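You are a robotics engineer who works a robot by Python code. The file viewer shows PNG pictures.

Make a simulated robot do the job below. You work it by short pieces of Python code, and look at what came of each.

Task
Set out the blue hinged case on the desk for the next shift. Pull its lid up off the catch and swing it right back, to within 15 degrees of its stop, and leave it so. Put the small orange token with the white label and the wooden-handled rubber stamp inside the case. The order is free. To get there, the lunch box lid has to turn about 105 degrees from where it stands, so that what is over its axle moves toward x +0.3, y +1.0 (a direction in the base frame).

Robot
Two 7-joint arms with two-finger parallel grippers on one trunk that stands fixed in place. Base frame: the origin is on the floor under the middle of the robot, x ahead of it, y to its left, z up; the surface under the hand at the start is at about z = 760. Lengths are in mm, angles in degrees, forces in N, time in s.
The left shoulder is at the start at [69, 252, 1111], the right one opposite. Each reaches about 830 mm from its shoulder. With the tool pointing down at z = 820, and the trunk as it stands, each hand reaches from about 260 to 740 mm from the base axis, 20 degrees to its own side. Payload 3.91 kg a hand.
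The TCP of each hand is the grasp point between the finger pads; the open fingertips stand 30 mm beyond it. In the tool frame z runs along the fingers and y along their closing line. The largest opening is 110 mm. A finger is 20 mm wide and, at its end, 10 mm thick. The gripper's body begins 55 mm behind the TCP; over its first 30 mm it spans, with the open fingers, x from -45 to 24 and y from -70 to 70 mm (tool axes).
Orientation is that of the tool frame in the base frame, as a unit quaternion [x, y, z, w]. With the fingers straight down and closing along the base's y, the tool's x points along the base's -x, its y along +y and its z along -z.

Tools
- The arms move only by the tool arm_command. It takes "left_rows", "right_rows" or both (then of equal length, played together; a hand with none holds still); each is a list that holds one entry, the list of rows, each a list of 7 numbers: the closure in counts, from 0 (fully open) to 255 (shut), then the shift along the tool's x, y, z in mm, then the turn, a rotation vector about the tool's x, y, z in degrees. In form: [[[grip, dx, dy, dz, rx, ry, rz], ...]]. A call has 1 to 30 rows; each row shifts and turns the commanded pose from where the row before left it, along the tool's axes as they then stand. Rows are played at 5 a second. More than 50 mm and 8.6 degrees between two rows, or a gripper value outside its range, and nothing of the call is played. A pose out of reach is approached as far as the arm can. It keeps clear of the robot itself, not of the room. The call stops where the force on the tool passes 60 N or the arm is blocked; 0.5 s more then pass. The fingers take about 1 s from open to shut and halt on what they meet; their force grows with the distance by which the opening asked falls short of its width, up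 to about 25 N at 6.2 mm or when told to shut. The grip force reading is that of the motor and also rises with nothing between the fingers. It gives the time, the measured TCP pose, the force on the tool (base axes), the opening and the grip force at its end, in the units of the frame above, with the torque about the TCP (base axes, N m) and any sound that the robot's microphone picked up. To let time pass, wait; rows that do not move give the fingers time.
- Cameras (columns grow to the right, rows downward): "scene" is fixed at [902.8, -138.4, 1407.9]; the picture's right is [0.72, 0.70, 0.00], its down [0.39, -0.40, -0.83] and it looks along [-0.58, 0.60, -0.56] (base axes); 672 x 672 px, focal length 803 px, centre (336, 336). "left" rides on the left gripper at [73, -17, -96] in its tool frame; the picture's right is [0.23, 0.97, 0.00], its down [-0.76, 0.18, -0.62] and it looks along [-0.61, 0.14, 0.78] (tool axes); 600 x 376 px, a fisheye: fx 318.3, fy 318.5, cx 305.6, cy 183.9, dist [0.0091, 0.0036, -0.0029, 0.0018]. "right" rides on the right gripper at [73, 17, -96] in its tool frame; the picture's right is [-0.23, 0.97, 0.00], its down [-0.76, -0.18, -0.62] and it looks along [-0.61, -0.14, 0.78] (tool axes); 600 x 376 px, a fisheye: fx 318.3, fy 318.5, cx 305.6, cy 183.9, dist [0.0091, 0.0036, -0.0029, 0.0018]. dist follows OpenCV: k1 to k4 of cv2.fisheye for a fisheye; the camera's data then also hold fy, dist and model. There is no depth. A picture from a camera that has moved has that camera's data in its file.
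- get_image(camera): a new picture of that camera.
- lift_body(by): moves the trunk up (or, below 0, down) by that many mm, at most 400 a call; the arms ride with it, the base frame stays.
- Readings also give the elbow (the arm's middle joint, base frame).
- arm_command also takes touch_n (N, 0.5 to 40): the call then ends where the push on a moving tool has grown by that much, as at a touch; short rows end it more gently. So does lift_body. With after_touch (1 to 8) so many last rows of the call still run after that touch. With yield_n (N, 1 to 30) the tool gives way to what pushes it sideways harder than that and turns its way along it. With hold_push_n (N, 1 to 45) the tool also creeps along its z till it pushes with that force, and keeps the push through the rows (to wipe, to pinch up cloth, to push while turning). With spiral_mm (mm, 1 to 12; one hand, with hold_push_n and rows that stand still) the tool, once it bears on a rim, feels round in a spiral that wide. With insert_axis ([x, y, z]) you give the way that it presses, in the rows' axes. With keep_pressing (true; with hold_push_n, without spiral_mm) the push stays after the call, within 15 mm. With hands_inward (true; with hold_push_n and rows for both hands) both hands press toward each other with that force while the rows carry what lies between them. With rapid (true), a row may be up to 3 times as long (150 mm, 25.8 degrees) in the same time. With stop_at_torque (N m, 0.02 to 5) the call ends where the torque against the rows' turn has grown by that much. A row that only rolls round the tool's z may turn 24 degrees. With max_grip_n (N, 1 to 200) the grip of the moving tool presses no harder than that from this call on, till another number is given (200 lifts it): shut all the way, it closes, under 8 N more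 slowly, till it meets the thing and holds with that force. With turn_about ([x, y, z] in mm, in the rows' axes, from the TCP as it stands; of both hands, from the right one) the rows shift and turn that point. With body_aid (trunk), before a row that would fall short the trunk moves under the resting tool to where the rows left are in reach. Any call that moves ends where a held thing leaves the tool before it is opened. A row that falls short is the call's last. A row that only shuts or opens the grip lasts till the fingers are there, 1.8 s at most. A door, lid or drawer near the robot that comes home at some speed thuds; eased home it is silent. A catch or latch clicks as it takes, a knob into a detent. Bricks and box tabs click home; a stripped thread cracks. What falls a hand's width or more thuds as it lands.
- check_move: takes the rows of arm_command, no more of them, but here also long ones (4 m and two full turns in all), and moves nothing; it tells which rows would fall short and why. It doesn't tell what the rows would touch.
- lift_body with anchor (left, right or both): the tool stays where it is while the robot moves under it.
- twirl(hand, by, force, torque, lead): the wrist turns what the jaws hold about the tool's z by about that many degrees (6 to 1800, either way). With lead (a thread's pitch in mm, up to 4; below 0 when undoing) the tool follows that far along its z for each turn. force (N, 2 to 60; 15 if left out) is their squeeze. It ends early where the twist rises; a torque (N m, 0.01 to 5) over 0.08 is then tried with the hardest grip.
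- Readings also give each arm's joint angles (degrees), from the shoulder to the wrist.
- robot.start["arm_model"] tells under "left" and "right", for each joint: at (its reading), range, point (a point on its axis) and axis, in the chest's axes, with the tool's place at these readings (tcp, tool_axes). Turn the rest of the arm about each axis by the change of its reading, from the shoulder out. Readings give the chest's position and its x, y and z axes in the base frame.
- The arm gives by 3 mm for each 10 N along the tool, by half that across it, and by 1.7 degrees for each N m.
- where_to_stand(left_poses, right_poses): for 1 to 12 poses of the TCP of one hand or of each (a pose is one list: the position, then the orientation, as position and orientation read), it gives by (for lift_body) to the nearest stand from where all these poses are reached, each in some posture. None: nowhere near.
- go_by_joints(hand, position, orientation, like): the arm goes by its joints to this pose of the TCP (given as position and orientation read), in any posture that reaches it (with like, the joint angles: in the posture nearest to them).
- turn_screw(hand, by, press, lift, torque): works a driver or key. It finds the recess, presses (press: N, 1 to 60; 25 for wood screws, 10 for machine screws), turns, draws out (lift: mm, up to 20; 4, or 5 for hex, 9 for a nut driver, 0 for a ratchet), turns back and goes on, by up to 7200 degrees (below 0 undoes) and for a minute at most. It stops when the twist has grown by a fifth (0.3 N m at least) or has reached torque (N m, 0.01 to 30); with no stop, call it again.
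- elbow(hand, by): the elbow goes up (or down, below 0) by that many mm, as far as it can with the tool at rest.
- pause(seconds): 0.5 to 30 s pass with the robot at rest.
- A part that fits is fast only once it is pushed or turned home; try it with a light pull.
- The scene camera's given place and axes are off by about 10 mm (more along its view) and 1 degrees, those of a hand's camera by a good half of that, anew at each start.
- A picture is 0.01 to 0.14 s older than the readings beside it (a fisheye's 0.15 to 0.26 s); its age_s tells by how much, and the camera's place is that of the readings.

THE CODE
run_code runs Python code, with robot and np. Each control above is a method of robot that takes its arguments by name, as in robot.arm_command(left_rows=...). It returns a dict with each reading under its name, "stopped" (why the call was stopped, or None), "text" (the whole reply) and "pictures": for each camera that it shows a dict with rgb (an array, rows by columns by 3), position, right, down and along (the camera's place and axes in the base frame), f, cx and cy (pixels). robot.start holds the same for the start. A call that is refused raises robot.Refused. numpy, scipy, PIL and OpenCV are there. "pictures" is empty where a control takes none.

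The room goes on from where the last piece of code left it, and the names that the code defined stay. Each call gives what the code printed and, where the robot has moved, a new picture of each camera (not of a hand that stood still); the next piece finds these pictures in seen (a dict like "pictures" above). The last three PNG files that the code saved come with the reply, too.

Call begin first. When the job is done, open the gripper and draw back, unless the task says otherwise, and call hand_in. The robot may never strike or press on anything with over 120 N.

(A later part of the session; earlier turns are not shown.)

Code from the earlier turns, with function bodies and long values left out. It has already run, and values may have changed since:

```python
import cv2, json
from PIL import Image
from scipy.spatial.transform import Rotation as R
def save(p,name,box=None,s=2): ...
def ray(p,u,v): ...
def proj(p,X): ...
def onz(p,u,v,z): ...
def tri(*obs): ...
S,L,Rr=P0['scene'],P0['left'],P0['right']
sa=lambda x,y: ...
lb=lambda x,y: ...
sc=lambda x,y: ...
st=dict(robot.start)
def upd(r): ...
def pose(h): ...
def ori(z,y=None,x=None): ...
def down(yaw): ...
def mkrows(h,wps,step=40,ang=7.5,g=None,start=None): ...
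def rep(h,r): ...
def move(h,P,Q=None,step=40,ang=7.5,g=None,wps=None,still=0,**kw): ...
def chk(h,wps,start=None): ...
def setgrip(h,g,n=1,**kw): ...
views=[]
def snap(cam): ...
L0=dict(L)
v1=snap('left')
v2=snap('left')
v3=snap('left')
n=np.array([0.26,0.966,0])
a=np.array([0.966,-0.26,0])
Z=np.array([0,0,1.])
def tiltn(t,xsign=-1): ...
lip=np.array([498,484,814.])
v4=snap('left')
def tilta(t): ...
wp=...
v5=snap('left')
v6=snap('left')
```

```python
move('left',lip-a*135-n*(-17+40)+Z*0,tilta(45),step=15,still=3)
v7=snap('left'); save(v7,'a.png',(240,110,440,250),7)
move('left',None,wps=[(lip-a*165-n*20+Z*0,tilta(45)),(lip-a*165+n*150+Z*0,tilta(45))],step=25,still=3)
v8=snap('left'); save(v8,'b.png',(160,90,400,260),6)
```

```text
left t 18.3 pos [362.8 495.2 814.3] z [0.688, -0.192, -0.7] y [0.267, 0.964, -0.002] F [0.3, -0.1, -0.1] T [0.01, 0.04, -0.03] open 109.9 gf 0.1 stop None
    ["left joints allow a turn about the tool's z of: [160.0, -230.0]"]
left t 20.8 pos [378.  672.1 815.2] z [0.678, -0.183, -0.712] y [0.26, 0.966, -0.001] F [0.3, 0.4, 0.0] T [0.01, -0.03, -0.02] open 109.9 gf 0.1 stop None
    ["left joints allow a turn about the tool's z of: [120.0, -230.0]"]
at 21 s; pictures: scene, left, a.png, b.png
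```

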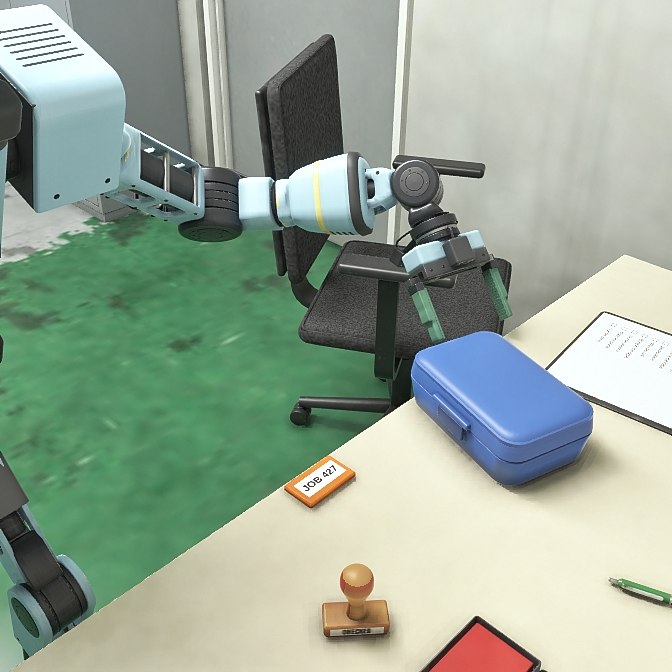

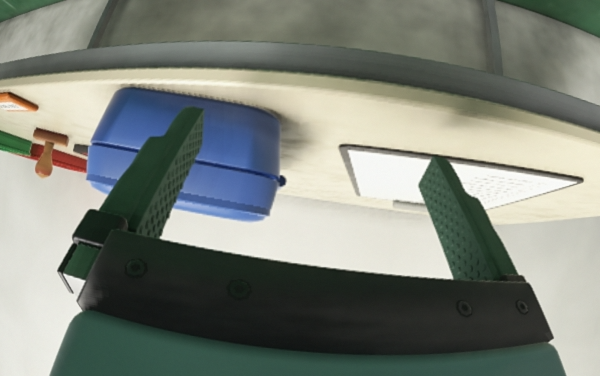

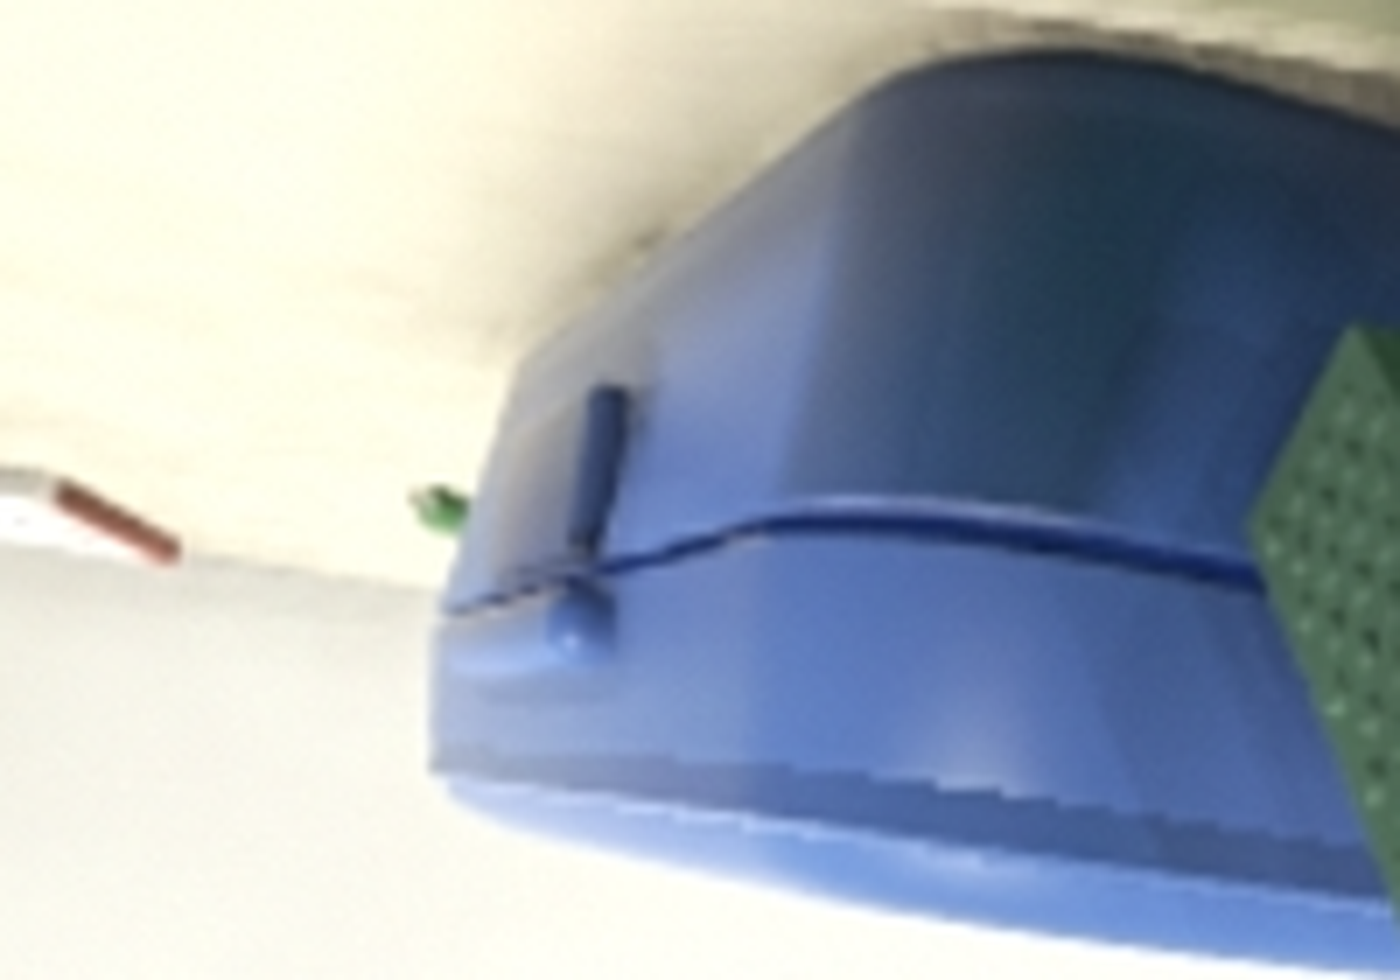

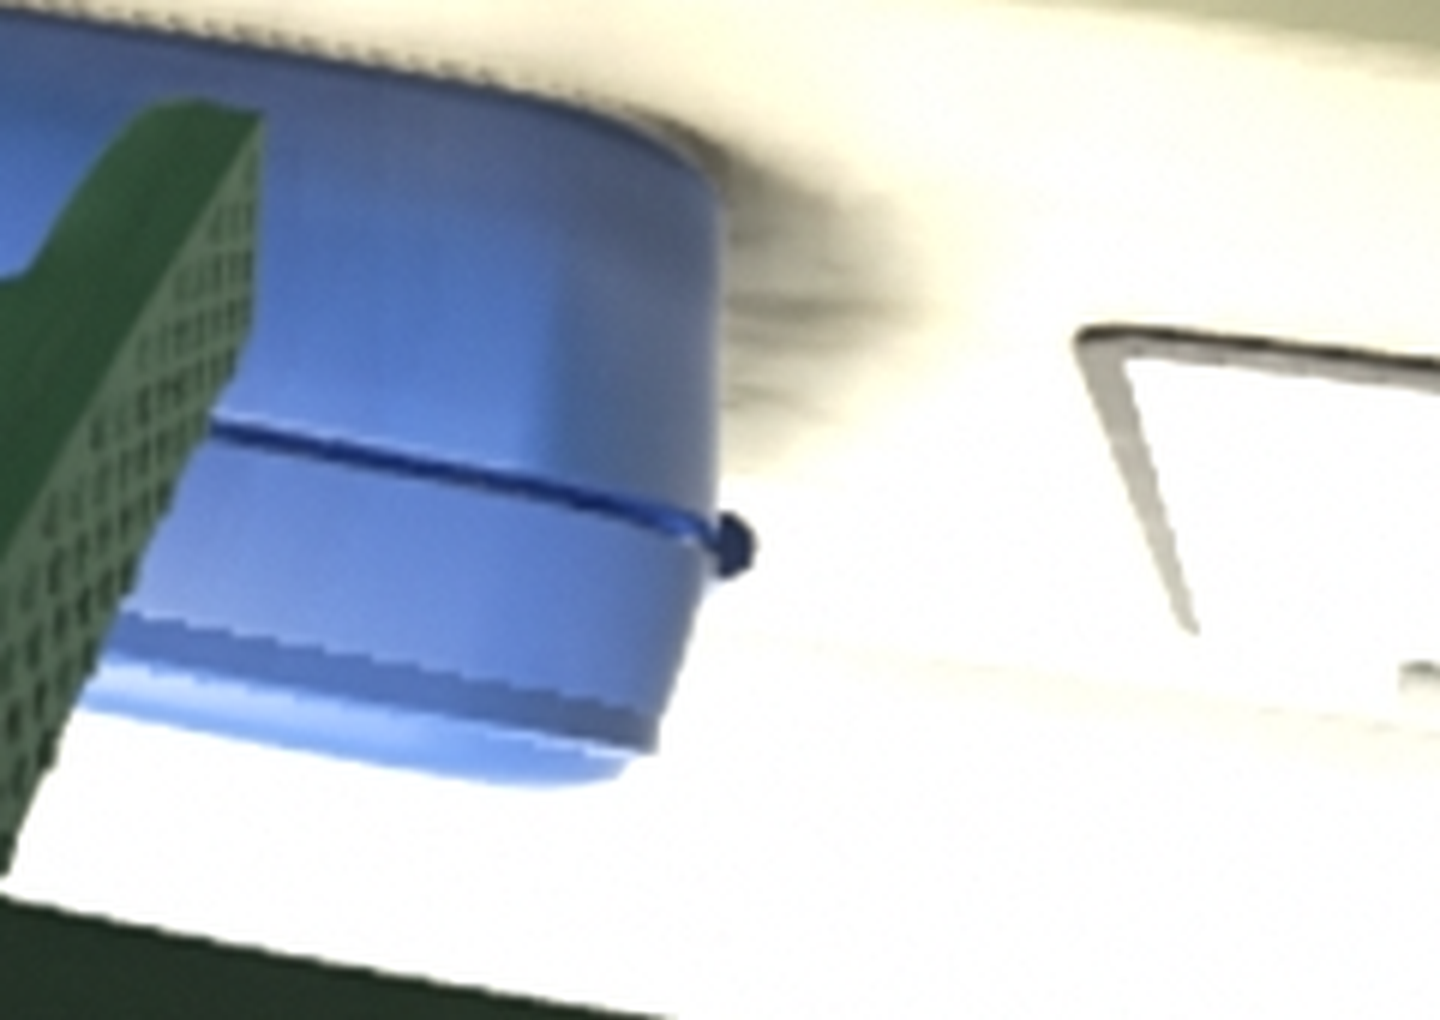

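```python
move('left',None,wps=[(lip-a*165+n*120+Z*110,tilta(25)),((430,420,930),down(-15)),((440,330,900),down(0))],step=35,ang=6,still=3)
v9=snap('left'); save(v9,'a.png',None,2)
move('left',(500,260,930),down(-40),step=30,ang=6,still=3)
v10=snap('left'); save(v10,'b.png',None,2)
move('left',(480,350,930),down(70),step=30,ang=7.5,still=3)
v11=snap('left'); save(v11,'c.png',None,2)
```

```text
left t 24.5 pos [439.3 332.1 898.1] z [0.002, -0.0, -1.0] y [0.004, 1.0, 0.0] F [0.8, -0.1, 0.4] T [0.02, -0.01, 0.0] open 109.9 gf 0.1 stop None
    ["left joints allow a turn about the tool's z of: [220.0, -130.0]"]
left t 26.6 pos [500.5 260.6 931.9] z [-0.001, 0.003, -1.0] y [0.638, 0.77, 0.001] F [0.4, 0.3, -0.2] T [-0.01, -0.01, 0.0] open 109.9 gf 0.1 stop None
    ["left joints allow a turn about the tool's z of: [180.0, -160.0]"]
left t 30.3 pos [479.2 350.9 928.5] z [-0.003, -0.002, -1.0] y [-0.94, 0.341, 0.002] F [-0.1, 0.0, -0.3] T [-0.01, -0.02, -0.02] open 109.9 gf 0.1 stop None
    ["left joints allow a turn about the tool's z of: [280.0, -70.0]"]
at 30 s; pictures: scene, left, a.png, b.png, c.png
```

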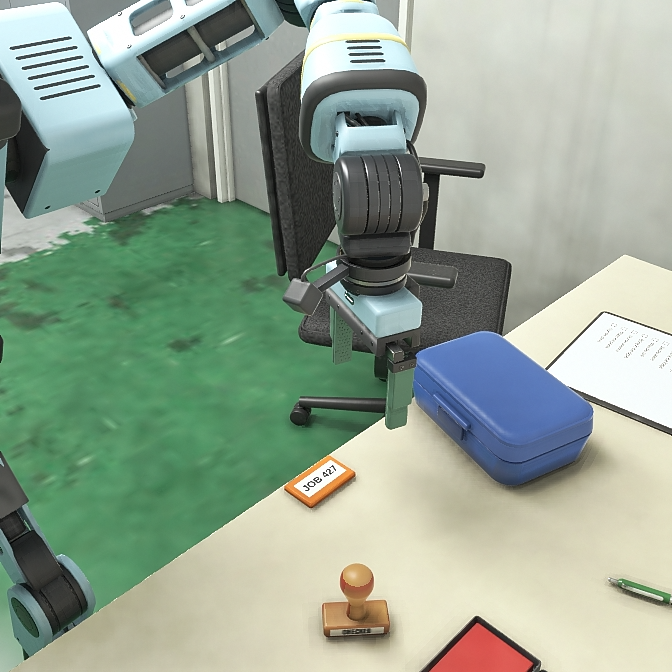

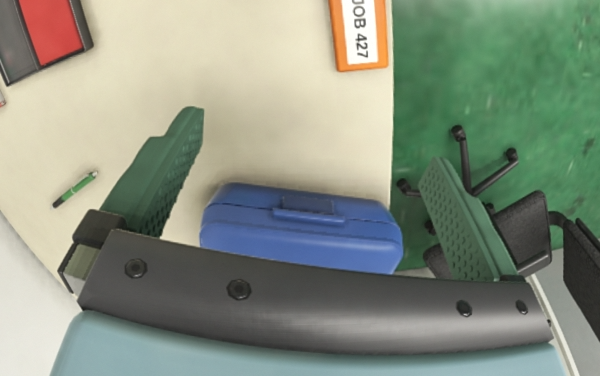

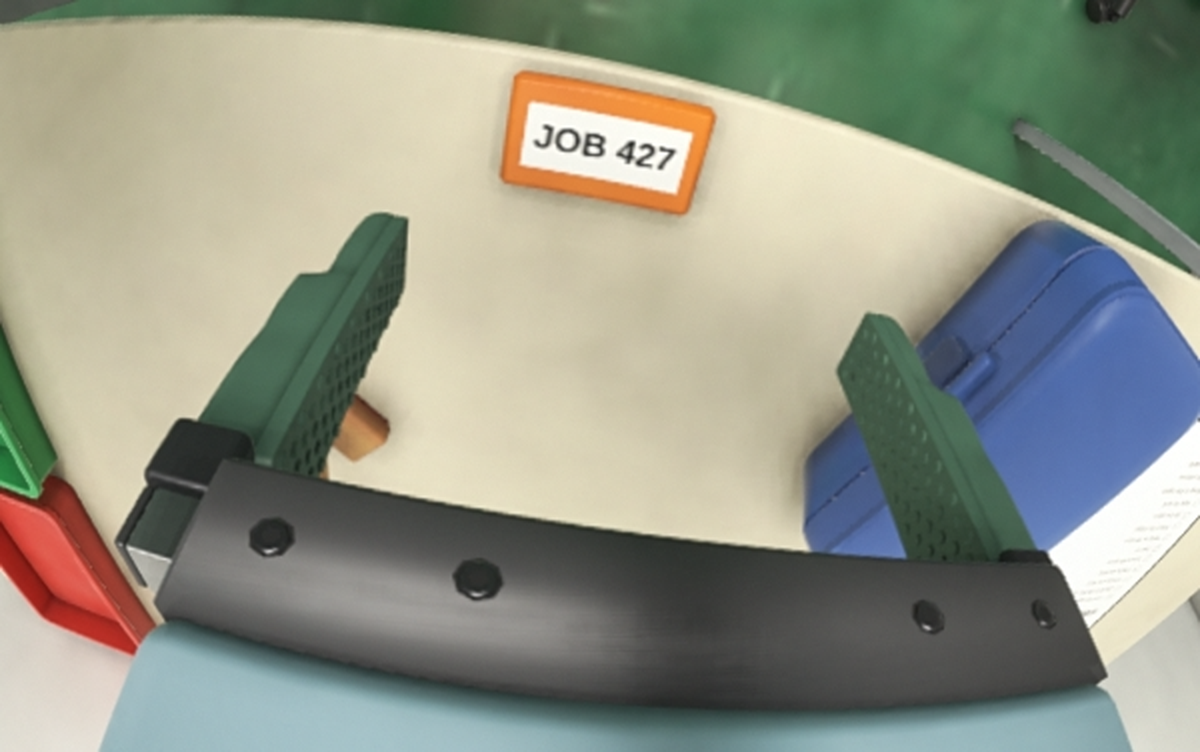

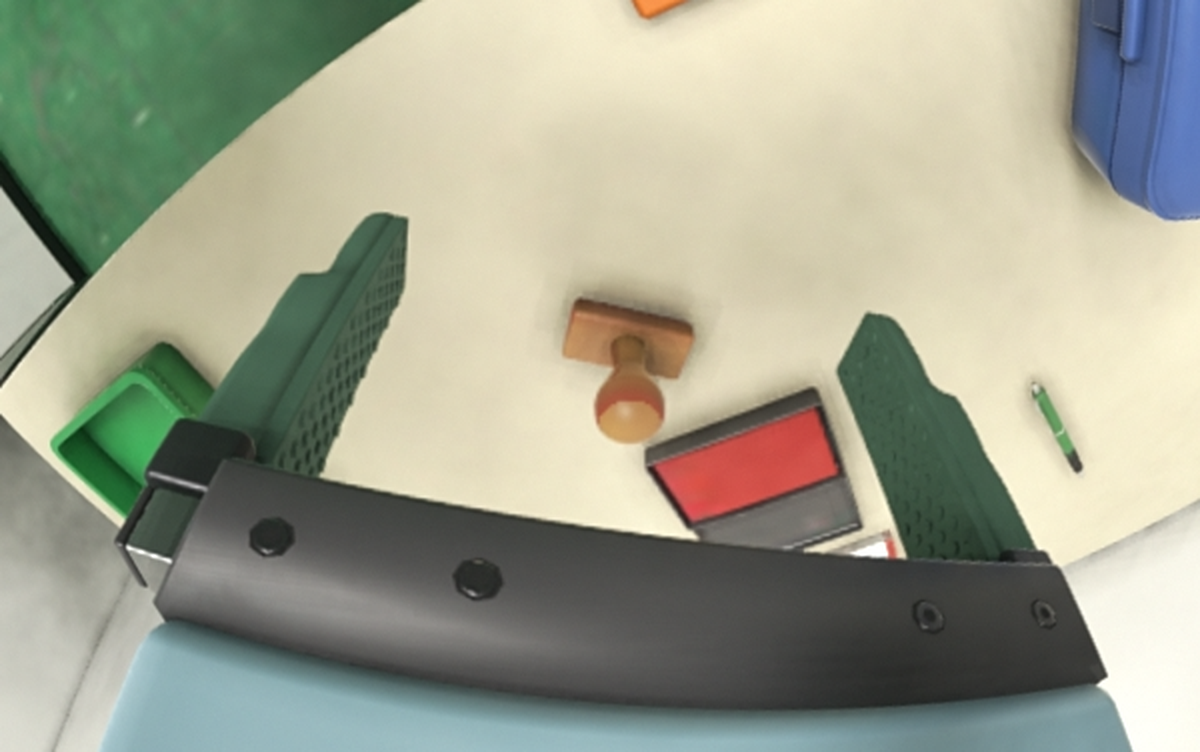

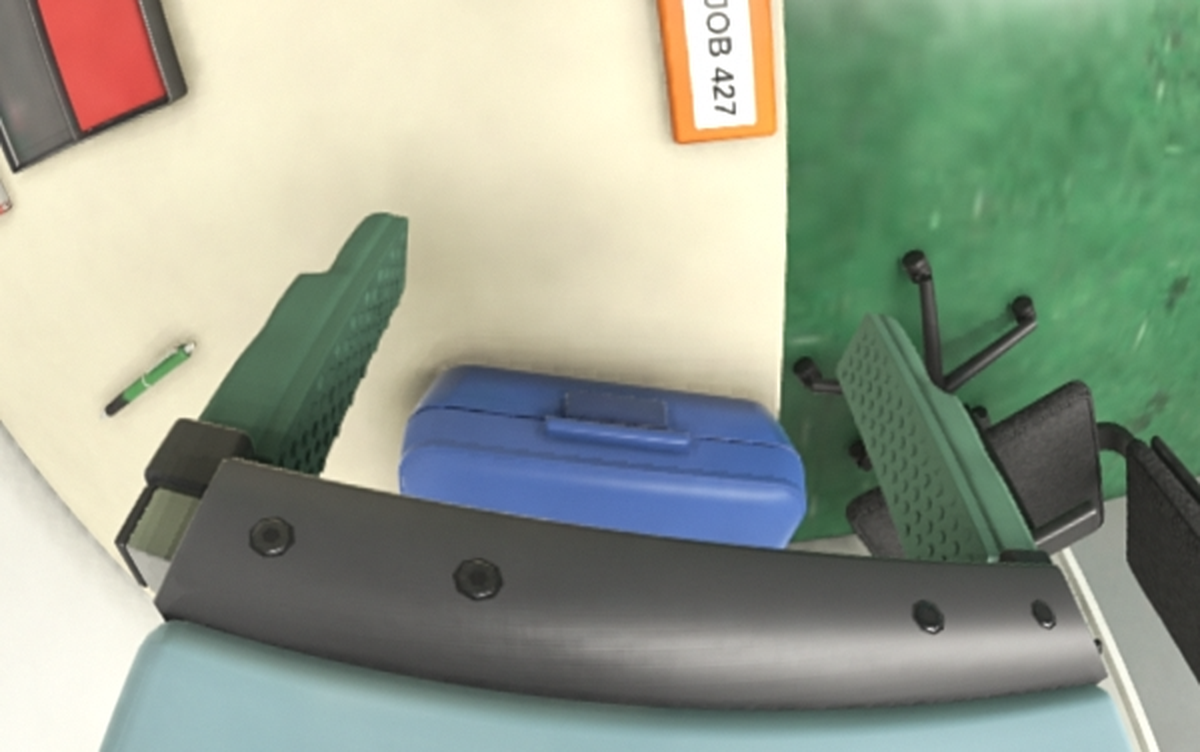

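```python
from scipy.optimize import least_squares
def px(x,y,s=2,o=(0,0)): return np.array([o[0]+(x+.5)/s-.5,o[1]+(y+.5)/s-.5])
def refine(p,uv,w=3):
    g=cv2.cvtColor(p['rgb'],cv2.COLOR_RGB2GRAY).astype(np.float32) if False else p['rgb'][:,:,2].astype(np.float32)
    c=cv2.cornerSubPix(g,np.array([[uv]],np.float32),(w,w),(-1,-1),(3,40,.01))[0,0]
    return c if np.linalg.norm(c-uv)<1.5 else uv
S['cam']='scene'
obs=[]
def add(name,p,uv,ref=False): obs.append((name,p,refine(p,uv) if ref else uv))
for p,s,o,d in [(L0,4,(100,20),dict(A=(283,93),B=(425,108),C=(420,170),D=(279,154))),
 (v1,2,(0,0),dict(A=(227,118),B=(317,98),C=(325,140),D=(240,158))),
 (v3,2,(0,0),dict(B=(743,78),C=(672,84))),
 (v5,2,(0,0),dict(A=(203,196),B=(297,189),C=(320,220),D=(232,223))),
 (v9,2,(0,0),dict(A=(529,100),B=(693,133),C=(677,195),D=(519,165))),
 (v11,2,(0,0),dict(B=(756,124),C=(696,129))),
 (S,5,(260,430),dict(A=(169,280),B=(357,149),C=(432,202),D=(246,337)))]:
    for k,xy in d.items(): add(k,p,px(*xy,s,o))
for p,xy in [(v3,(59,409)),(v10,(1079,471)),(v11,(106,414))]: add('pentip',p,px(*xy))
for p,xy in [(v1,(519,492)),(v2,(381,443)),(v3,(137,337)),(v10,(1034,384)),(v11,(195,344))]: add('penbtn',p,px(*xy))
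add('penbtn',S,np.array([610,579.]));add('penbtn',L0,px(527,718,4,(100,20)))
for nm,l in dict(r1=[(v2,(107,185)),(v10,(655,468))],r2=[(v2,(232,275)),(v10,(819,404)),(v11,(166,95)),(v3,(97,63))],r3=[(v2,(202,339)),(v10,(838,474)),(v11,(82,131))],
  knob=[(v2,(127,113)),(v10,(630,408))],
  pl1=[(v3,(528,391)),(v11,(565,392)),(v2,(664,287))],pl2=[(v3,(643,403)),(v11,(667,401)),(v2,(758,246))],
  paper=[(v1,(891,210)),(v5,(975,314))]).items():
    for p,xy in l: add(nm,p,px(*xy))
add('pl1',v4,px(518,305,4,(140,60)));add('pl2',v4,px(825,362,4,(140,60)))
add('pl1',S,px(408,698,5,(380,300)));add('pl2',S,px(287,575,5,(380,300)))
add('knob',S,px(486,752,5,(260,430)));add('knob',L0,px(80,475,4,(100,20)))
add('paper',v8,px(1125,358,6,(160,90)));add('paper',L0,px(1128,430,4,(100,20)))
add('paper',S,px(1121,67,5,(380,300))) if False else None
names=sorted(set(o[0] for o in obs))
def corr(p,x):
    q=dict(p); M=np.c_[p['right'],p['down'],p['along']]
    d=x[:6] if p['cam']=='left' else x[6:12]
    q['position']=p['position']+M@d[:3]; M2=M@R.from_rotvec(np.radians(d[3:])).as_matrix()
    q['right'],q['down'],q['along']=M2.T; return q
X0=[tri(*[(p,*uv) for nm,p,uv in obs if nm==k])[0] for k in names]
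def res(x):
    r=[]
    for nm,p,uv in obs:
        i=names.index(nm); r+=list((proj(corr(p,x),x[12+3*i:15+3*i])-uv)/0.6)
    r+=list(x[:3]/4)+list(x[3:6]/.6)+list(x[6:9]/10)+list(x[9:12]/1)
    return np.array(r)
sol=least_squares(res,np.r_[np.zeros(12),np.ravel(X0)],loss='soft_l1'); cal=sol.x[:12]
np.set_printoptions(precision=2)
print(cal)
for i,k in enumerate(names): print(k,sol.x[12+3*i:15+3*i],[np.round(np.linalg.norm(sol.fun[2*j:2*j+2])*.6,1) for j,o in enumerate(obs) if o[0]==k])
C=lambda p:corr(p,cal)
pp,qq=v1['tcp']
for t in [(10,-55,30),(-10,-55,30),(10,55,30),(-10,55,30)]: print(t,proj(C(v1),pp+qq.apply(t))*2+.5,proj(v1,pp+qq.apply(t))*2+.5)
```

```text
[ -6.34  -2.25  -4.18   0.11  -0.18   0.15  -1.08   3.6  -15.15  -0.04
   0.36  -0.7 ]
A [427.84 291.67 768.31] [np.float64(0.6), np.float64(0.5), np.float64(0.6), np.float64(0.4), np.float64(0.3)]
B [426.64 352.89 768.22] [np.float64(0.6), np.float64(0.4), np.float64(4.0), np.float64(0.4), np.float64(1.1), np.float64(0.4), np.float64(0.7)]
C [451.95 353.01 768.33] [np.float64(0.8), np.float64(0.1), np.float64(3.3), np.float64(0.6), np.float64(0.6), np.float64(0.6), np.float64(0.6)]
D [453.76 292.15 767.52] [np.float64(1.0), np.float64(0.8), np.float64(1.4), np.float64(0.2), np.float64(1.1)]
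knob [596.43 213.4  822.21] [np.float64(0.5), np.float64(1.1), np.float64(0.1), np.float64(0.2)]
paper [507.69 680.44 763.26] [np.float64(0.6), np.float64(0.3), np.float64(0.3), np.float64(0.4)]
penbtn [745.04 429.21 764.29] [np.float64(1.5), np.float64(1.3), np.float64(0.3), np.float64(0.5), np.float64(0.6), np.float64(0.1), np.float64(0.4)]
pentip [869.35 474.74 762.23] [np.float64(0.9), np.float64(0.2), np.float64(0.4)]
pl1 [523.57 473.78 784.9 ] [np.float64(0.6), np.float64(2.3), np.float64(0.8), np.float64(2.4), np.float64(0.6)]
pl2 [475.13 490.2  782.2 ] [np.float64(1.1), np.float64(1.5), np.float64(0.8), np.float64(0.3), np.float64(0.8)]
r1 [687.86 187.29 770.06] [np.float64(0.1), np.float64(0.1)]
r2 [687.77 288.86 766.97] [np.float64(2.1), np.float64(1.8), np.float64(0.5), np.float64(2.2)]
r3 [743.44 287.94 775.  ] [np.float64(0.1), np.float64(0.2), np.float64(0.1)]
(10, -55, 30) [403.91 216.23] [369.98 201.77]
(-10, -55, 30) [399.94 291.01] [367.77 278.47]
(10, 55, 30) [859.11 309.52] [839.32 297.55]
(-10, 55, 30) [827.1  371.22] [807.21 361.87]
at 30 s; pictures: none, as the robot has not moved
```

```python
obs=[o for o in obs if o[1] is not v3]
ft=[((9.5,-55,30),px(408,218)),((-9.5,-55,30),px(404,288)),((9.5,55,30),px(868,314)),((-9.5,55,30),px(837,371))]
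def res2(x):
    r=list(res(x)); c=corr(v1,x)
    for t,uv in ft: r+=list((proj(c,pp+qq.apply(t))-uv)/1.0)
    return np.array(r)
sol=least_squares(res2,sol.x,loss='soft_l1'); cal=sol.x[:12]
print(cal, sol.fun[-8:])
for i,k in enumerate(names): print(k,sol.x[12+3*i:15+3*i],[float(np.round(np.linalg.norm(sol.fun[2*j:2*j+2])*.6,1)) for j,o in enumerate(obs) if o[0]==k])
def T(*l): return tri(*[(C(p),*uv) for p,uv in l])
print('lip -a end',T((v4,px(884,540,4,(140,60))),(v7,px(570,635,7,(240,110))),(v6,px(464,468,5,(200,100))),(v1,px(558,175)),(v11,px(689,438))))
print('lip +a end',T((v4,px(428,462,4,(140,60))),(v1,px(535,292)),(v11,px(547,426)),(S,px(443,637,5,(380,300)))))
save(v1,'a.png',(240,10,450,230),5)
```

```text
[ -7.44  -2.6   -3.79   0.05  -0.1    0.21  -3.22   5.29 -15.92   0.01
   0.47  -0.84] [-0.66  0.37 -0.64  1.03 -3.03 -1.13 -2.84 -0.33]
A [428.29 291.12 767.63] [0.5, 0.3, 0.5, 0.6, 0.4]
B [427.29 352.4  767.44] [0.8, 0.5, 0.9, 1.1, 1.2, 0.5]
C [452.71 352.5  767.61] [0.9, 0.5, 0.9, 0.3, 1.3, 0.5]
D [454.16 291.58 766.94] [0.7, 0.8, 1.3, 0.4, 0.9]
knob [596.84 212.79 821.28] [0.8, 1.2, 0.1, 0.1]
paper [507.9  679.83 763.32] [0.6, 0.3, 0.5, 0.1]
penbtn [745.58 429.18 763.93] [1.3, 1.4, 0.3, 0.8, 0.0, 0.5]
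pentip [862.88 471.73 766.51] [0.1, 0.1]
pl1 [523.94 473.24 784.96] [2.4, 0.8, 1.9, 0.8]
pl2 [476.06 489.75 782.46] [1.4, 0.7, 0.2, 0.8]
r1 [691.79 185.11 765.66] [0.2, 0.2]
r2 [681.55 288.77 775.23] [0.7, 2.2, 0.3]
r3 [742.53 287.82 775.58] [0.1, 0.6, 0.3]
lip -a end (array([467.2, 488. , 812.1]), [1.7, 1.0, 0.2, 1.1, 1.4])
lip +a end (array([532.8, 470.9, 811.4]), [2.1, 0.8, 0.4, 1.6])
at 30 s; pictures: a.png
```

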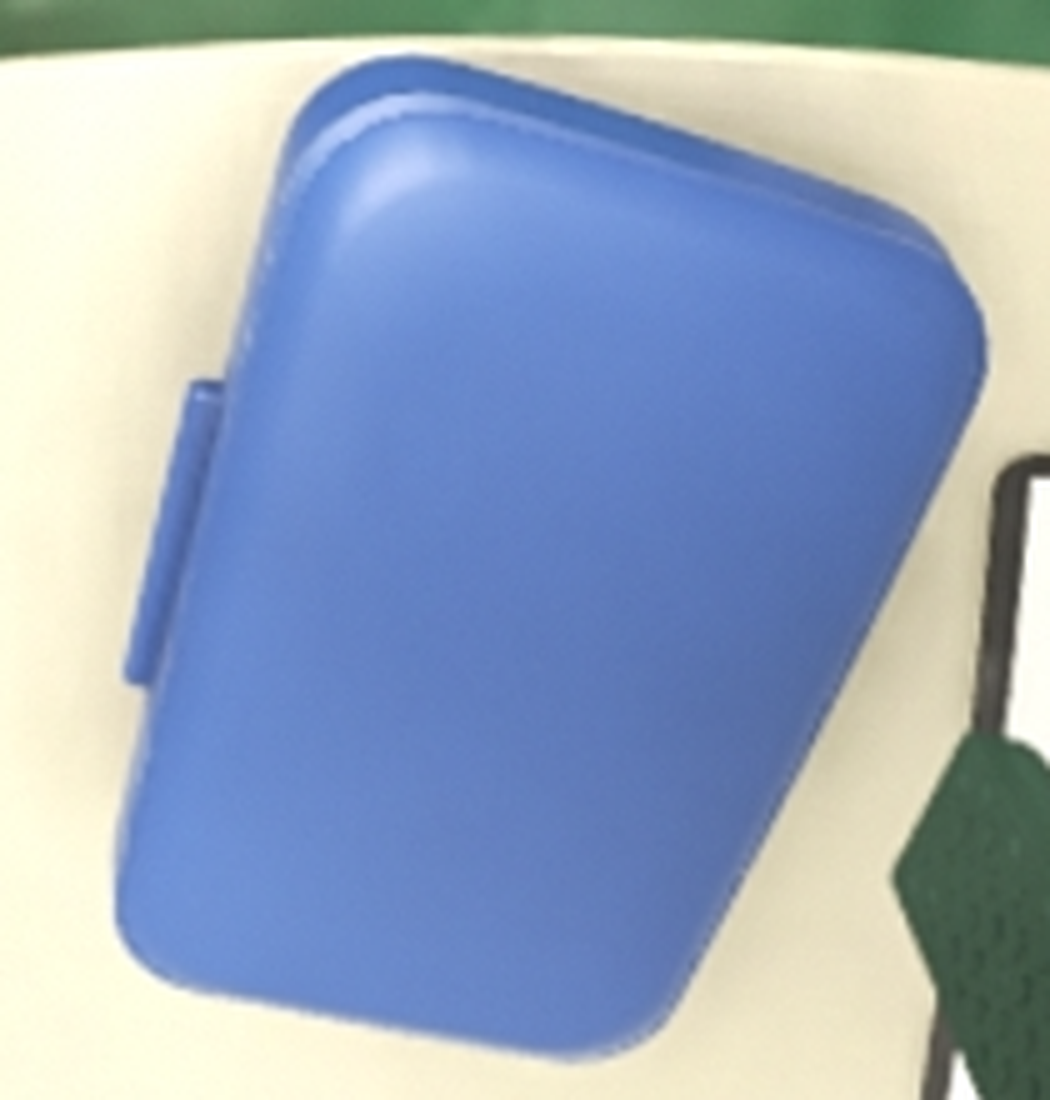

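```python
def rr(Lh,Wh,r,N=40):
    P=[]
    for cx,cy,a0 in [(Lh-r,Wh-r,0),(-Lh+r,Wh-r,90),(-Lh+r,-Wh+r,180),(Lh-r,-Wh+r,270)]:
        for t in np.radians(np.linspace(a0,a0+90,8)): P.append((cx+r*np.cos(t),cy+r*np.sin(t)))
    P.append(P[0]); return np.array(P)
def sd(P,Lh,Wh,r):
    q=np.abs(P)-[Lh-r,Wh-r]; return np.linalg.norm(np.maximum(q,0))+min(q.max(),0)-r
def pts(p,s,o,l): return [(p,px(x,y,s,o)) for x,y in l]
seam=pts(v4,4,(140,60),[(235,386),(400,415),(640,455),(900,511),(1125,553)])+pts(v6,5,(200,100),[(520,418),(600,388),(700,390),(900,428),(1095,468)])+pts(v7,7,(240,110),[(470,607),(680,552),(850,518),(1050,542),(1250,578)])+pts(v8,6,(160,90),[(220,432),(450,472),(640,515)])+pts(S,5,(380,300),[(200,432),(520,735),(600,795),(680,815),(850,755),(1030,678)])+pts(v5,2,(0,0),[(640,250),(700,240),(800,262),(900,293)])+pts(v11,2,(0,0),[(440,408),(520,415),(720,440),(780,448)])
sh=pts(v4,4,(140,60),[(200,512),(600,580),(900,635),(1100,675)])+pts(v6,5,(200,100),[(600,556),(800,580),(1100,630)])+pts(v7,7,(240,110),[(600,755),(900,775),(1300,830)])+pts(v8,6,(160,90),[(150,617),(400,665),(600,705)])+pts(v1,5,(240,10),[(420,93),(650,147),(880,225),(125,800),(350,1022),(500,1050),(750,860),(900,555),(270,235)])+pts(S,5,(380,300),[(300,420),(520,635),(680,728),(900,658),(1040,600),(750,290),(950,440),(350,205)])
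def bres(x):
    cx,cy,yaw=x[:3]; Rm=R.from_euler('z',yaw,degrees=True).as_matrix()[:2,:2]; r=[]
    for l,(Lh,Wh,rad,z) in [(seam,x[3:7]),(sh,x[7:11])]:
        c=rr(Lh,Wh,rad); c=np.vstack([np.linspace(c[i],c[i+1],12,endpoint=False) for i in range(len(c)-1)]+[c[:1]])
        c3=np.c_[c@Rm.T+[cx,cy],np.full(len(c),z)]
        for p,uv in l:
            o,d=ray(CC[id(p)],*uv); w=c3-o; e=w-np.outer(w@d,d)
            e0,e1=e[:-1],e[1:]; de=e1-e0; t=np.clip(-(e0*de).sum(1)/((de*de).sum(1)+1e-9),0,1); m=e0+de*t[:,None]
            dist=np.linalg.norm(m,axis=1); 
            if p is v4 or p is v11: dist=dist+1e3*(c[:-1,1]>0)
            if p in (): pass
            if any(p is k for k in (v5,v6,v7,v8)): dist=dist+1e3*((c[:-1,0]>0)&(c[:-1,1]>-Wh+3))
            r.append(dist.min())
    return np.array(r)
CC={id(p):C(p) for p in views+[S]}
sb=least_squares(bres,[517,548,-15,95,64,22,805,93,62,22,825],loss='soft_l1'); print(sb.x, np.round(sb.fun,1))
bc=np.array([sb.x[0],sb.x[1],0]); yw=np.radians(sb.x[2]); a=np.array([np.cos(yw),np.sin(yw),0]); n=np.array([-np.sin(yw),np.cos(yw),0])
B=lambda X:np.array([(X-bc)@a,(X-bc)@n,X[2]])
W=lambda u,v,z:bc+u*a+v*n+z*Z
print(B(np.array([467.2,488,812.1])),B(np.array([532.8,470.9,811.4])),B(np.array([523.94,473.24,784.96])))
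def ona(p,uv,u):
    o,d=ray(C(p),*uv); t=(u-(o-bc)@a)/(d@a); return B(o+t*d)
for u in(-70,-55,-40): print('hinge',ona(v8,px(728,545,6,(160,90)),u))
for xy in [(548,630),(580,580),(575,668),(615,640)]: print('lip v7',ona(v7,px(*xy,7,(240,110)),-34))
for xy in [(588,390),(628,390),(570,530),(606,530)]: print('plate v7',ona(v7,px(*xy,7,(240,110)),-25))
for xy in [(191,385),(124,675),(160,520)]: print('lip v1',B(onz(C(v1),*px(*xy,5,(240,10)),811.5)))
for xy in [(300,178),(700,260),(1000,330)]: print('foot v4',B(onz(C(v4),*px(*xy,4,(140,60)),760)))
```

```text
[520.97 549.26 -16.73 106.02  70.13  20.99 804.92 103.47  67.8   31.87
 824.33] [1.  0.7 0.3 0.4 0.1 0.4 0.5 0.1 0.5 0.7 0.  0.2 0.4 0.1 0.4 0.9 1.1 0.6
 3.2 2.4 0.1 0.4 0.  0.4 0.8 0.2 0.7 0.1 1.3 0.3 0.2 1.  0.7 0.3 0.  1.
 0.  0.2 0.2 0.1 0.8 1.1 1.1 1.  0.9 0.1 0.7 0.3 0.9 2.5 2.4 0.2 0.4 0.1
 1.7 0.  0.2 1.4 0.4 0.3 0.9 0.2]
[-33.85 -74.15 812.1 ] [ 33.89 -71.64 811.4 ] [ 24.73 -71.95 784.96]
hinge [-70.    69.79 801.19]
hinge [-55.    71.16 799.23]
hinge [-40.    72.53 797.26]
lip v7 [-34.   -75.62 812.36]
lip v7 [-34.   -73.11 806.65]
lip v7 [-34.   -72.15 815.76]
lip v7 [-34.   -68.41 812.17]
plate v7 [-25.   -73.55 785.1 ]
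plate v7 [-25.   -69.13 784.23]
plate v7 [-25.   -73.08 800.58]
plate v7 [-25.   -69.13 799.86]
lip v1 [-32.9  -74.78 811.5 ]
lip v1 [ 34.07 -74.58 811.5 ]
lip v1 [ -3.29 -74.52 811.5 ]
foot v4 [ 64.09 -56.47 760.  ]
foot v4 [ -6.33 -56.27 760.  ]
foot v4 [-63.49 -56.85 760.  ]
at 30 s; pictures: none, as the robot has not moved
```

```python
def Qt(t):
    t=np.radians(t); return ori(np.sin(t)*n-np.cos(t)*Z,x=-a)
OP=60
def tipPose(u,v,z,t,op=None):
    op=OP if op is None else op
    Q=Qt(t); return W(u,v,z)-Q.apply([0,-op/2,30]),Q
H=np.array([70.5,804.5])
def lidpt(v,z,th):
    c,s=np.cos(np.radians(th)),np.sin(np.radians(th)); dv,dz=v-H[0],z-H[1]
    return H[0]+dv*c+dz*s, H[1]-dv*s+dz*c
wp=[(W(-36,-150,930),Qt(20)),tipPose(-36.5,-100,830,60),tipPose(-36.5,-85,800,75)]
chk('left',wp)
arc=[tipPose(-36.5,*lidpt(-55,804,th),t) for th,t in [(10,75),(30,65),(50,50),(70,35),(90,20),(105,10),(115,5)]]
chk('left',wp+arc)
print([ (x[0]) for x in wp+arc])
```

```text
every row is in reach
every row is in reach
[array([443.31, 415.98, 930.  ]), array([454.06, 453.49, 870.98]), array([455.43, 458.05, 836.74]), array([464.6 , 488.52, 862.54]), array([470.77, 509.06, 906.68]), array([481.91, 546.12, 942.58]), array([495.94, 592.78, 964.04]), array([511.33, 643.98, 968.45]), array([522.53, 681.23, 960.61]), array([529.3 , 703.76, 950.95])]
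at 30 s; pictures: scene
```

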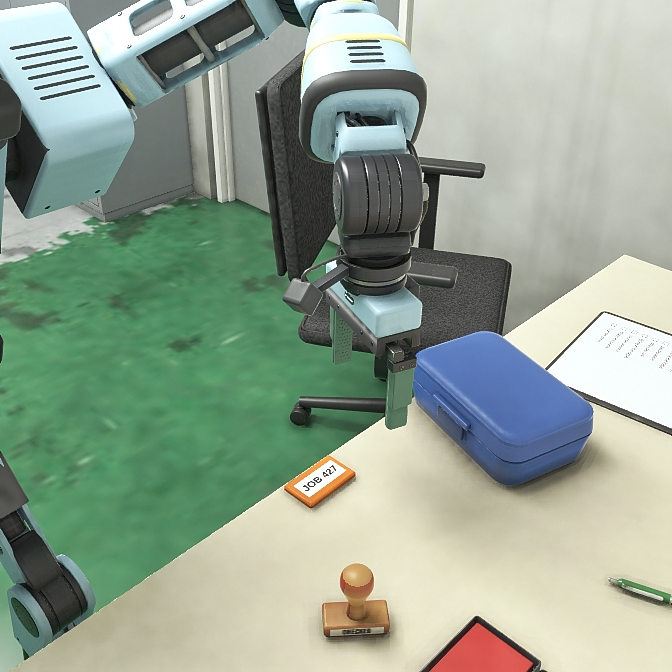

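```python
move('left',None,wps=wp[:2],step=30,ang=6,g=116,still=2)
move('left',None,wps=wp[2:],step=10,ang=3,still=4,touch_n=8)
v12=snap('left'); save(v12,'a.png',(180,60,440,260),5)
print(st['left_joint angles'],st['left_elbow'])
def tip(sign=-1):
    p,q=pose('left'); return B(p+q.apply([0,sign*st['left_opening']/2,30]))
print(tip())
```

```text
left t 35.3 pos [455.6 451.6 872.5] z [0.255, 0.83, -0.496] y [0.136, 0.477, 0.868] F [0.5, -0.3, 1.0] T [0.0, -0.02, -0.02] open 59.6 gf 0.1 stop None
    ["left joints allow a turn about the tool's z of: [240.0, -120.0]"]
left t 37.7 pos [456.3 458.4 835.3] z [0.277, 0.925, -0.26] y [0.082, 0.247, 0.965] F [0.3, 0.6, 0.5] T [-0.02, -0.01, -0.03] open 59.6 gf 0.0 stop None
    ["left joints allow a turn about the tool's z of: [240.0, -110.0]"]
[-50.5, 142.8, 27.0, 112.1, 44.8, -105.9, 73.4] [341.9, 440.7, 1141.9]
[-36.01 -84.42 798.72]
at 38 s; pictures: scene, left, a.png
```

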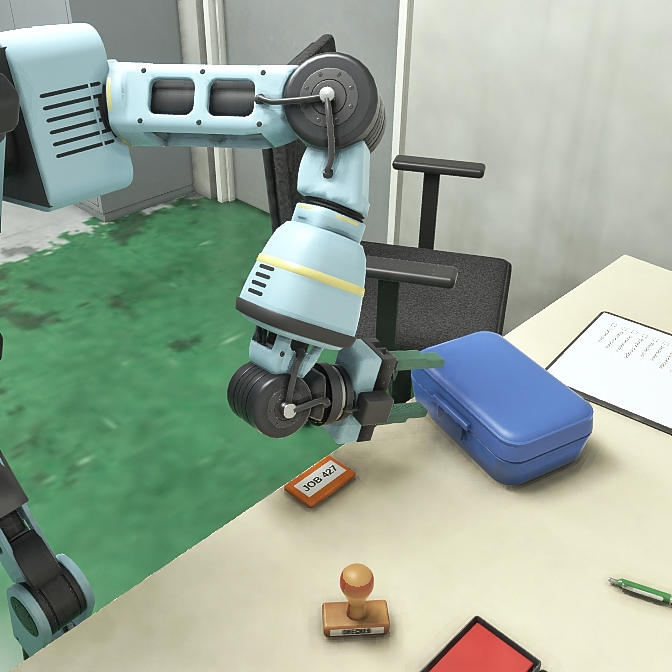

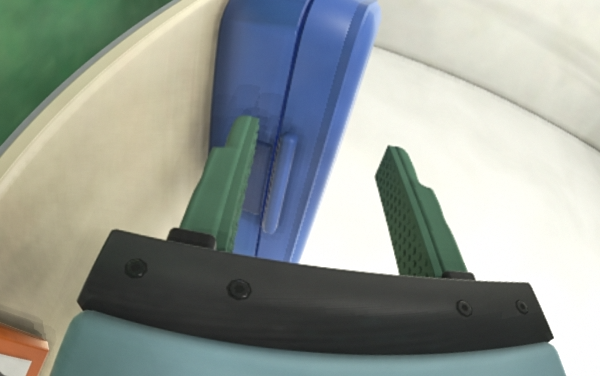

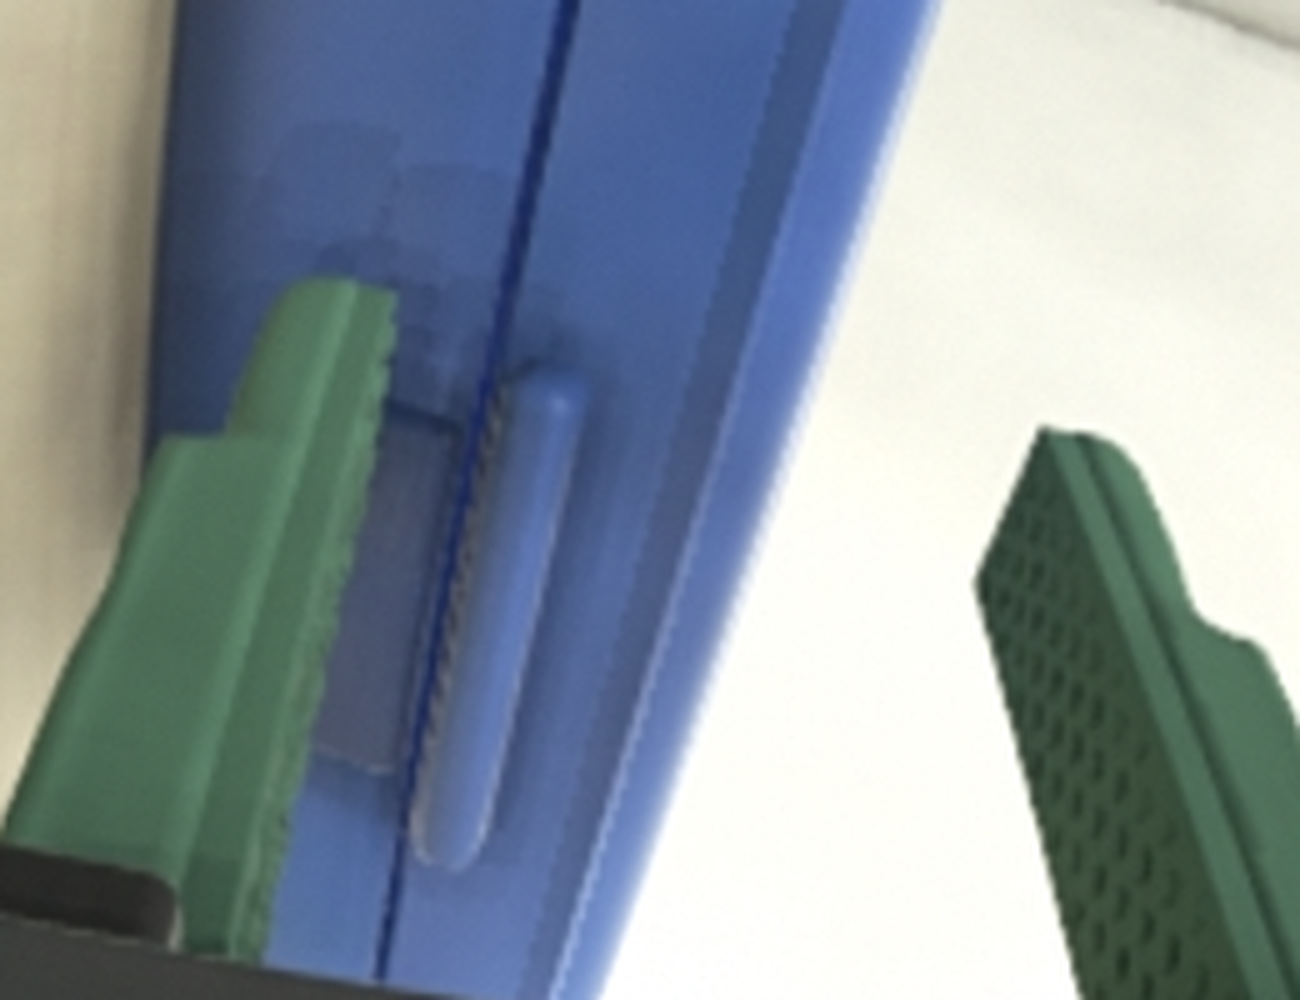

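```python
from PIL import ImageDraw
def overlay(p,name,box,s,lines,raw=False):
    im=Image.fromarray(p['rgb']).crop(box); im=im.resize((int(im.width*s),int(im.height*s)),Image.LANCZOS); d=ImageDraw.Draw(im); c=C(p)
    for col,l in lines:
        l=np.array(l,float); l=np.vstack([np.linspace(l[i],l[i+1],6) for i in range(len(l)-1)])
        d.line([tuple((proj(c,X)-box[:2]+.5)*s-.5) for X in l],fill=col,width=1)
    im.save(name)
def model(th=0):
    L=[]
    L.append(('red',[W(u,v,z) for u,v,z in [(-25,-73.3,784),(25,-73.3,784),(25,-73.3,802),(-25,-73.3,802),(-25,-73.3,784)]]))
    L.append(('yellow',[W(u,*lidpt(v,z,th)) for u,v,z in [(-34,-75.3,812),(34,-75.3,812),(34,-69,807),(-34,-69,807),(-34,-75.3,812),(-34,-69,816),(34,-69,816),(34,-75.3,812)]]))
    L.append(('cyan',[W(u,v,804.9) for u,v in rr(106,70.1,25)]))
    L.append(('magenta',[W(u,*lidpt(v,824.3,th)) for u,v in rr(103.5,67.8,28)]))
    if th: L.append(('white',[W(u,*lidpt(v,805.5,th)) for u,v in rr(106,70.1,25)]))
    return L
def fingers(p):
    pp,qq=p['tcp']; o=st['left_opening']/2
    return [('orange',[pp+qq.apply(t) for t in [(10,s*o,0),(10,s*o,30),(-10,s*o,30),(-10,s*o,0)]]) for s in(-1,1)]
overlay(v12,'a.png',(200,90,420,250),6,model()+fingers(v12))
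```

```text
at 38 s; pictures: a.png
```

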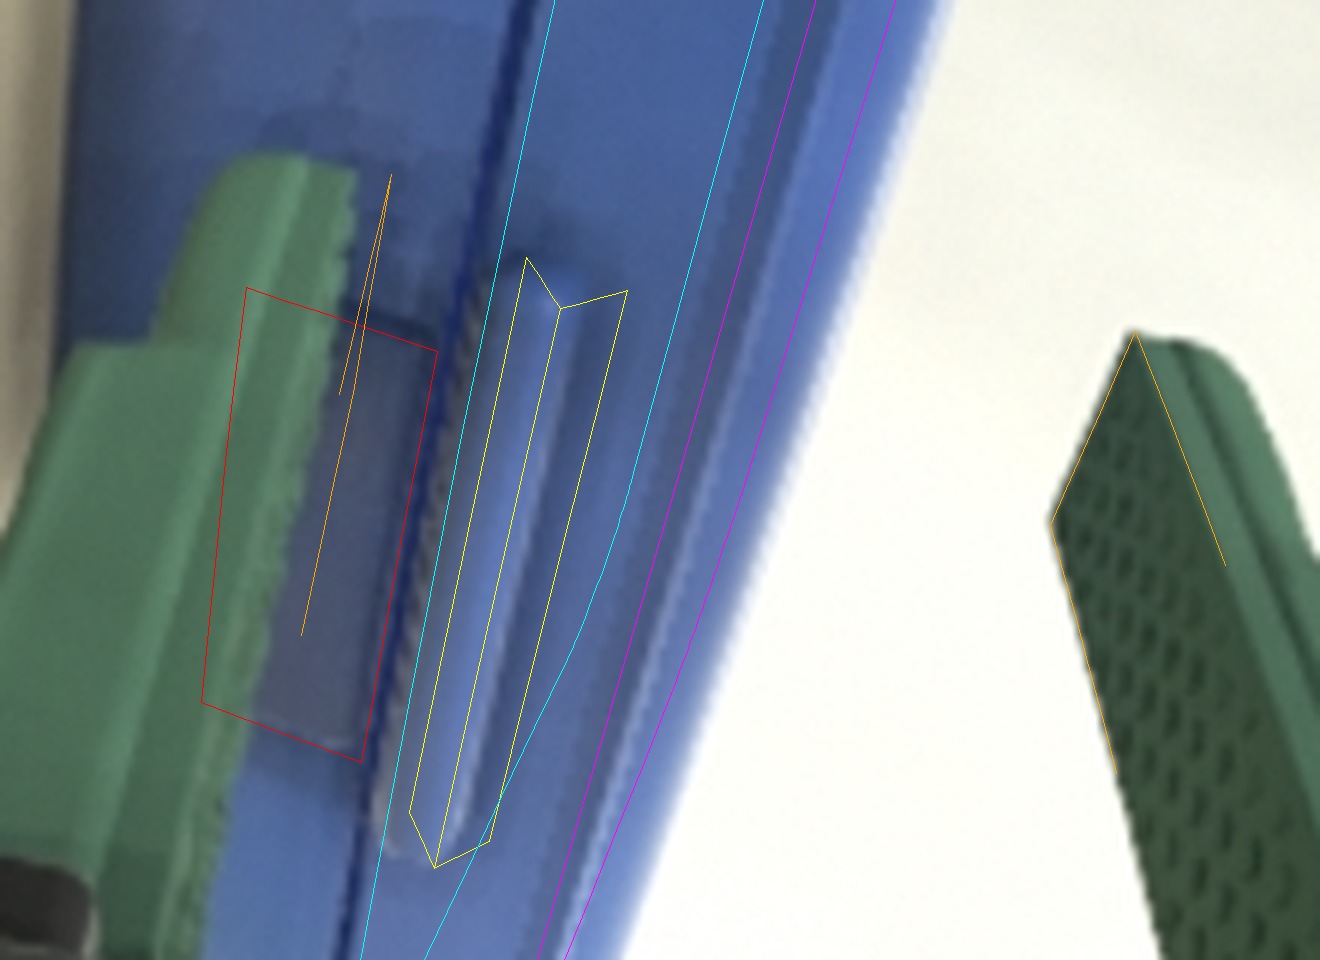

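```python
def rel(dv,rows=None,step=2,still=3,rot=None,**kw):
    p,q=pose('left'); d=dv[0]*a+dv[1]*n+dv[2]*Z
    r=move('left',p+d,q if rot is None else rot*q,step=step,still=still,**kw); print('   tip',tip()); return r
rel((-0.7,9,0.5),step=2,touch_n=2)
v13=snap('left'); overlay(v13,'a.png',(200,90,420,250),6,model()+fingers(v13))
```

```text
left t 39.5 pos [456.6 467.6 837.3] z [0.277, 0.925, -0.26] y [0.082, 0.247, 0.965] F [-0.8, 0.2, -0.2] T [0.01, 0.02, -0.03] open 59.6 gf 0.0 stop None
    ["left joints allow a turn about the tool's z of: [240.0, -110.0]"]
   tip [-38.37 -75.53 800.72]
at 40 s; pictures: scene, left, a.png
```

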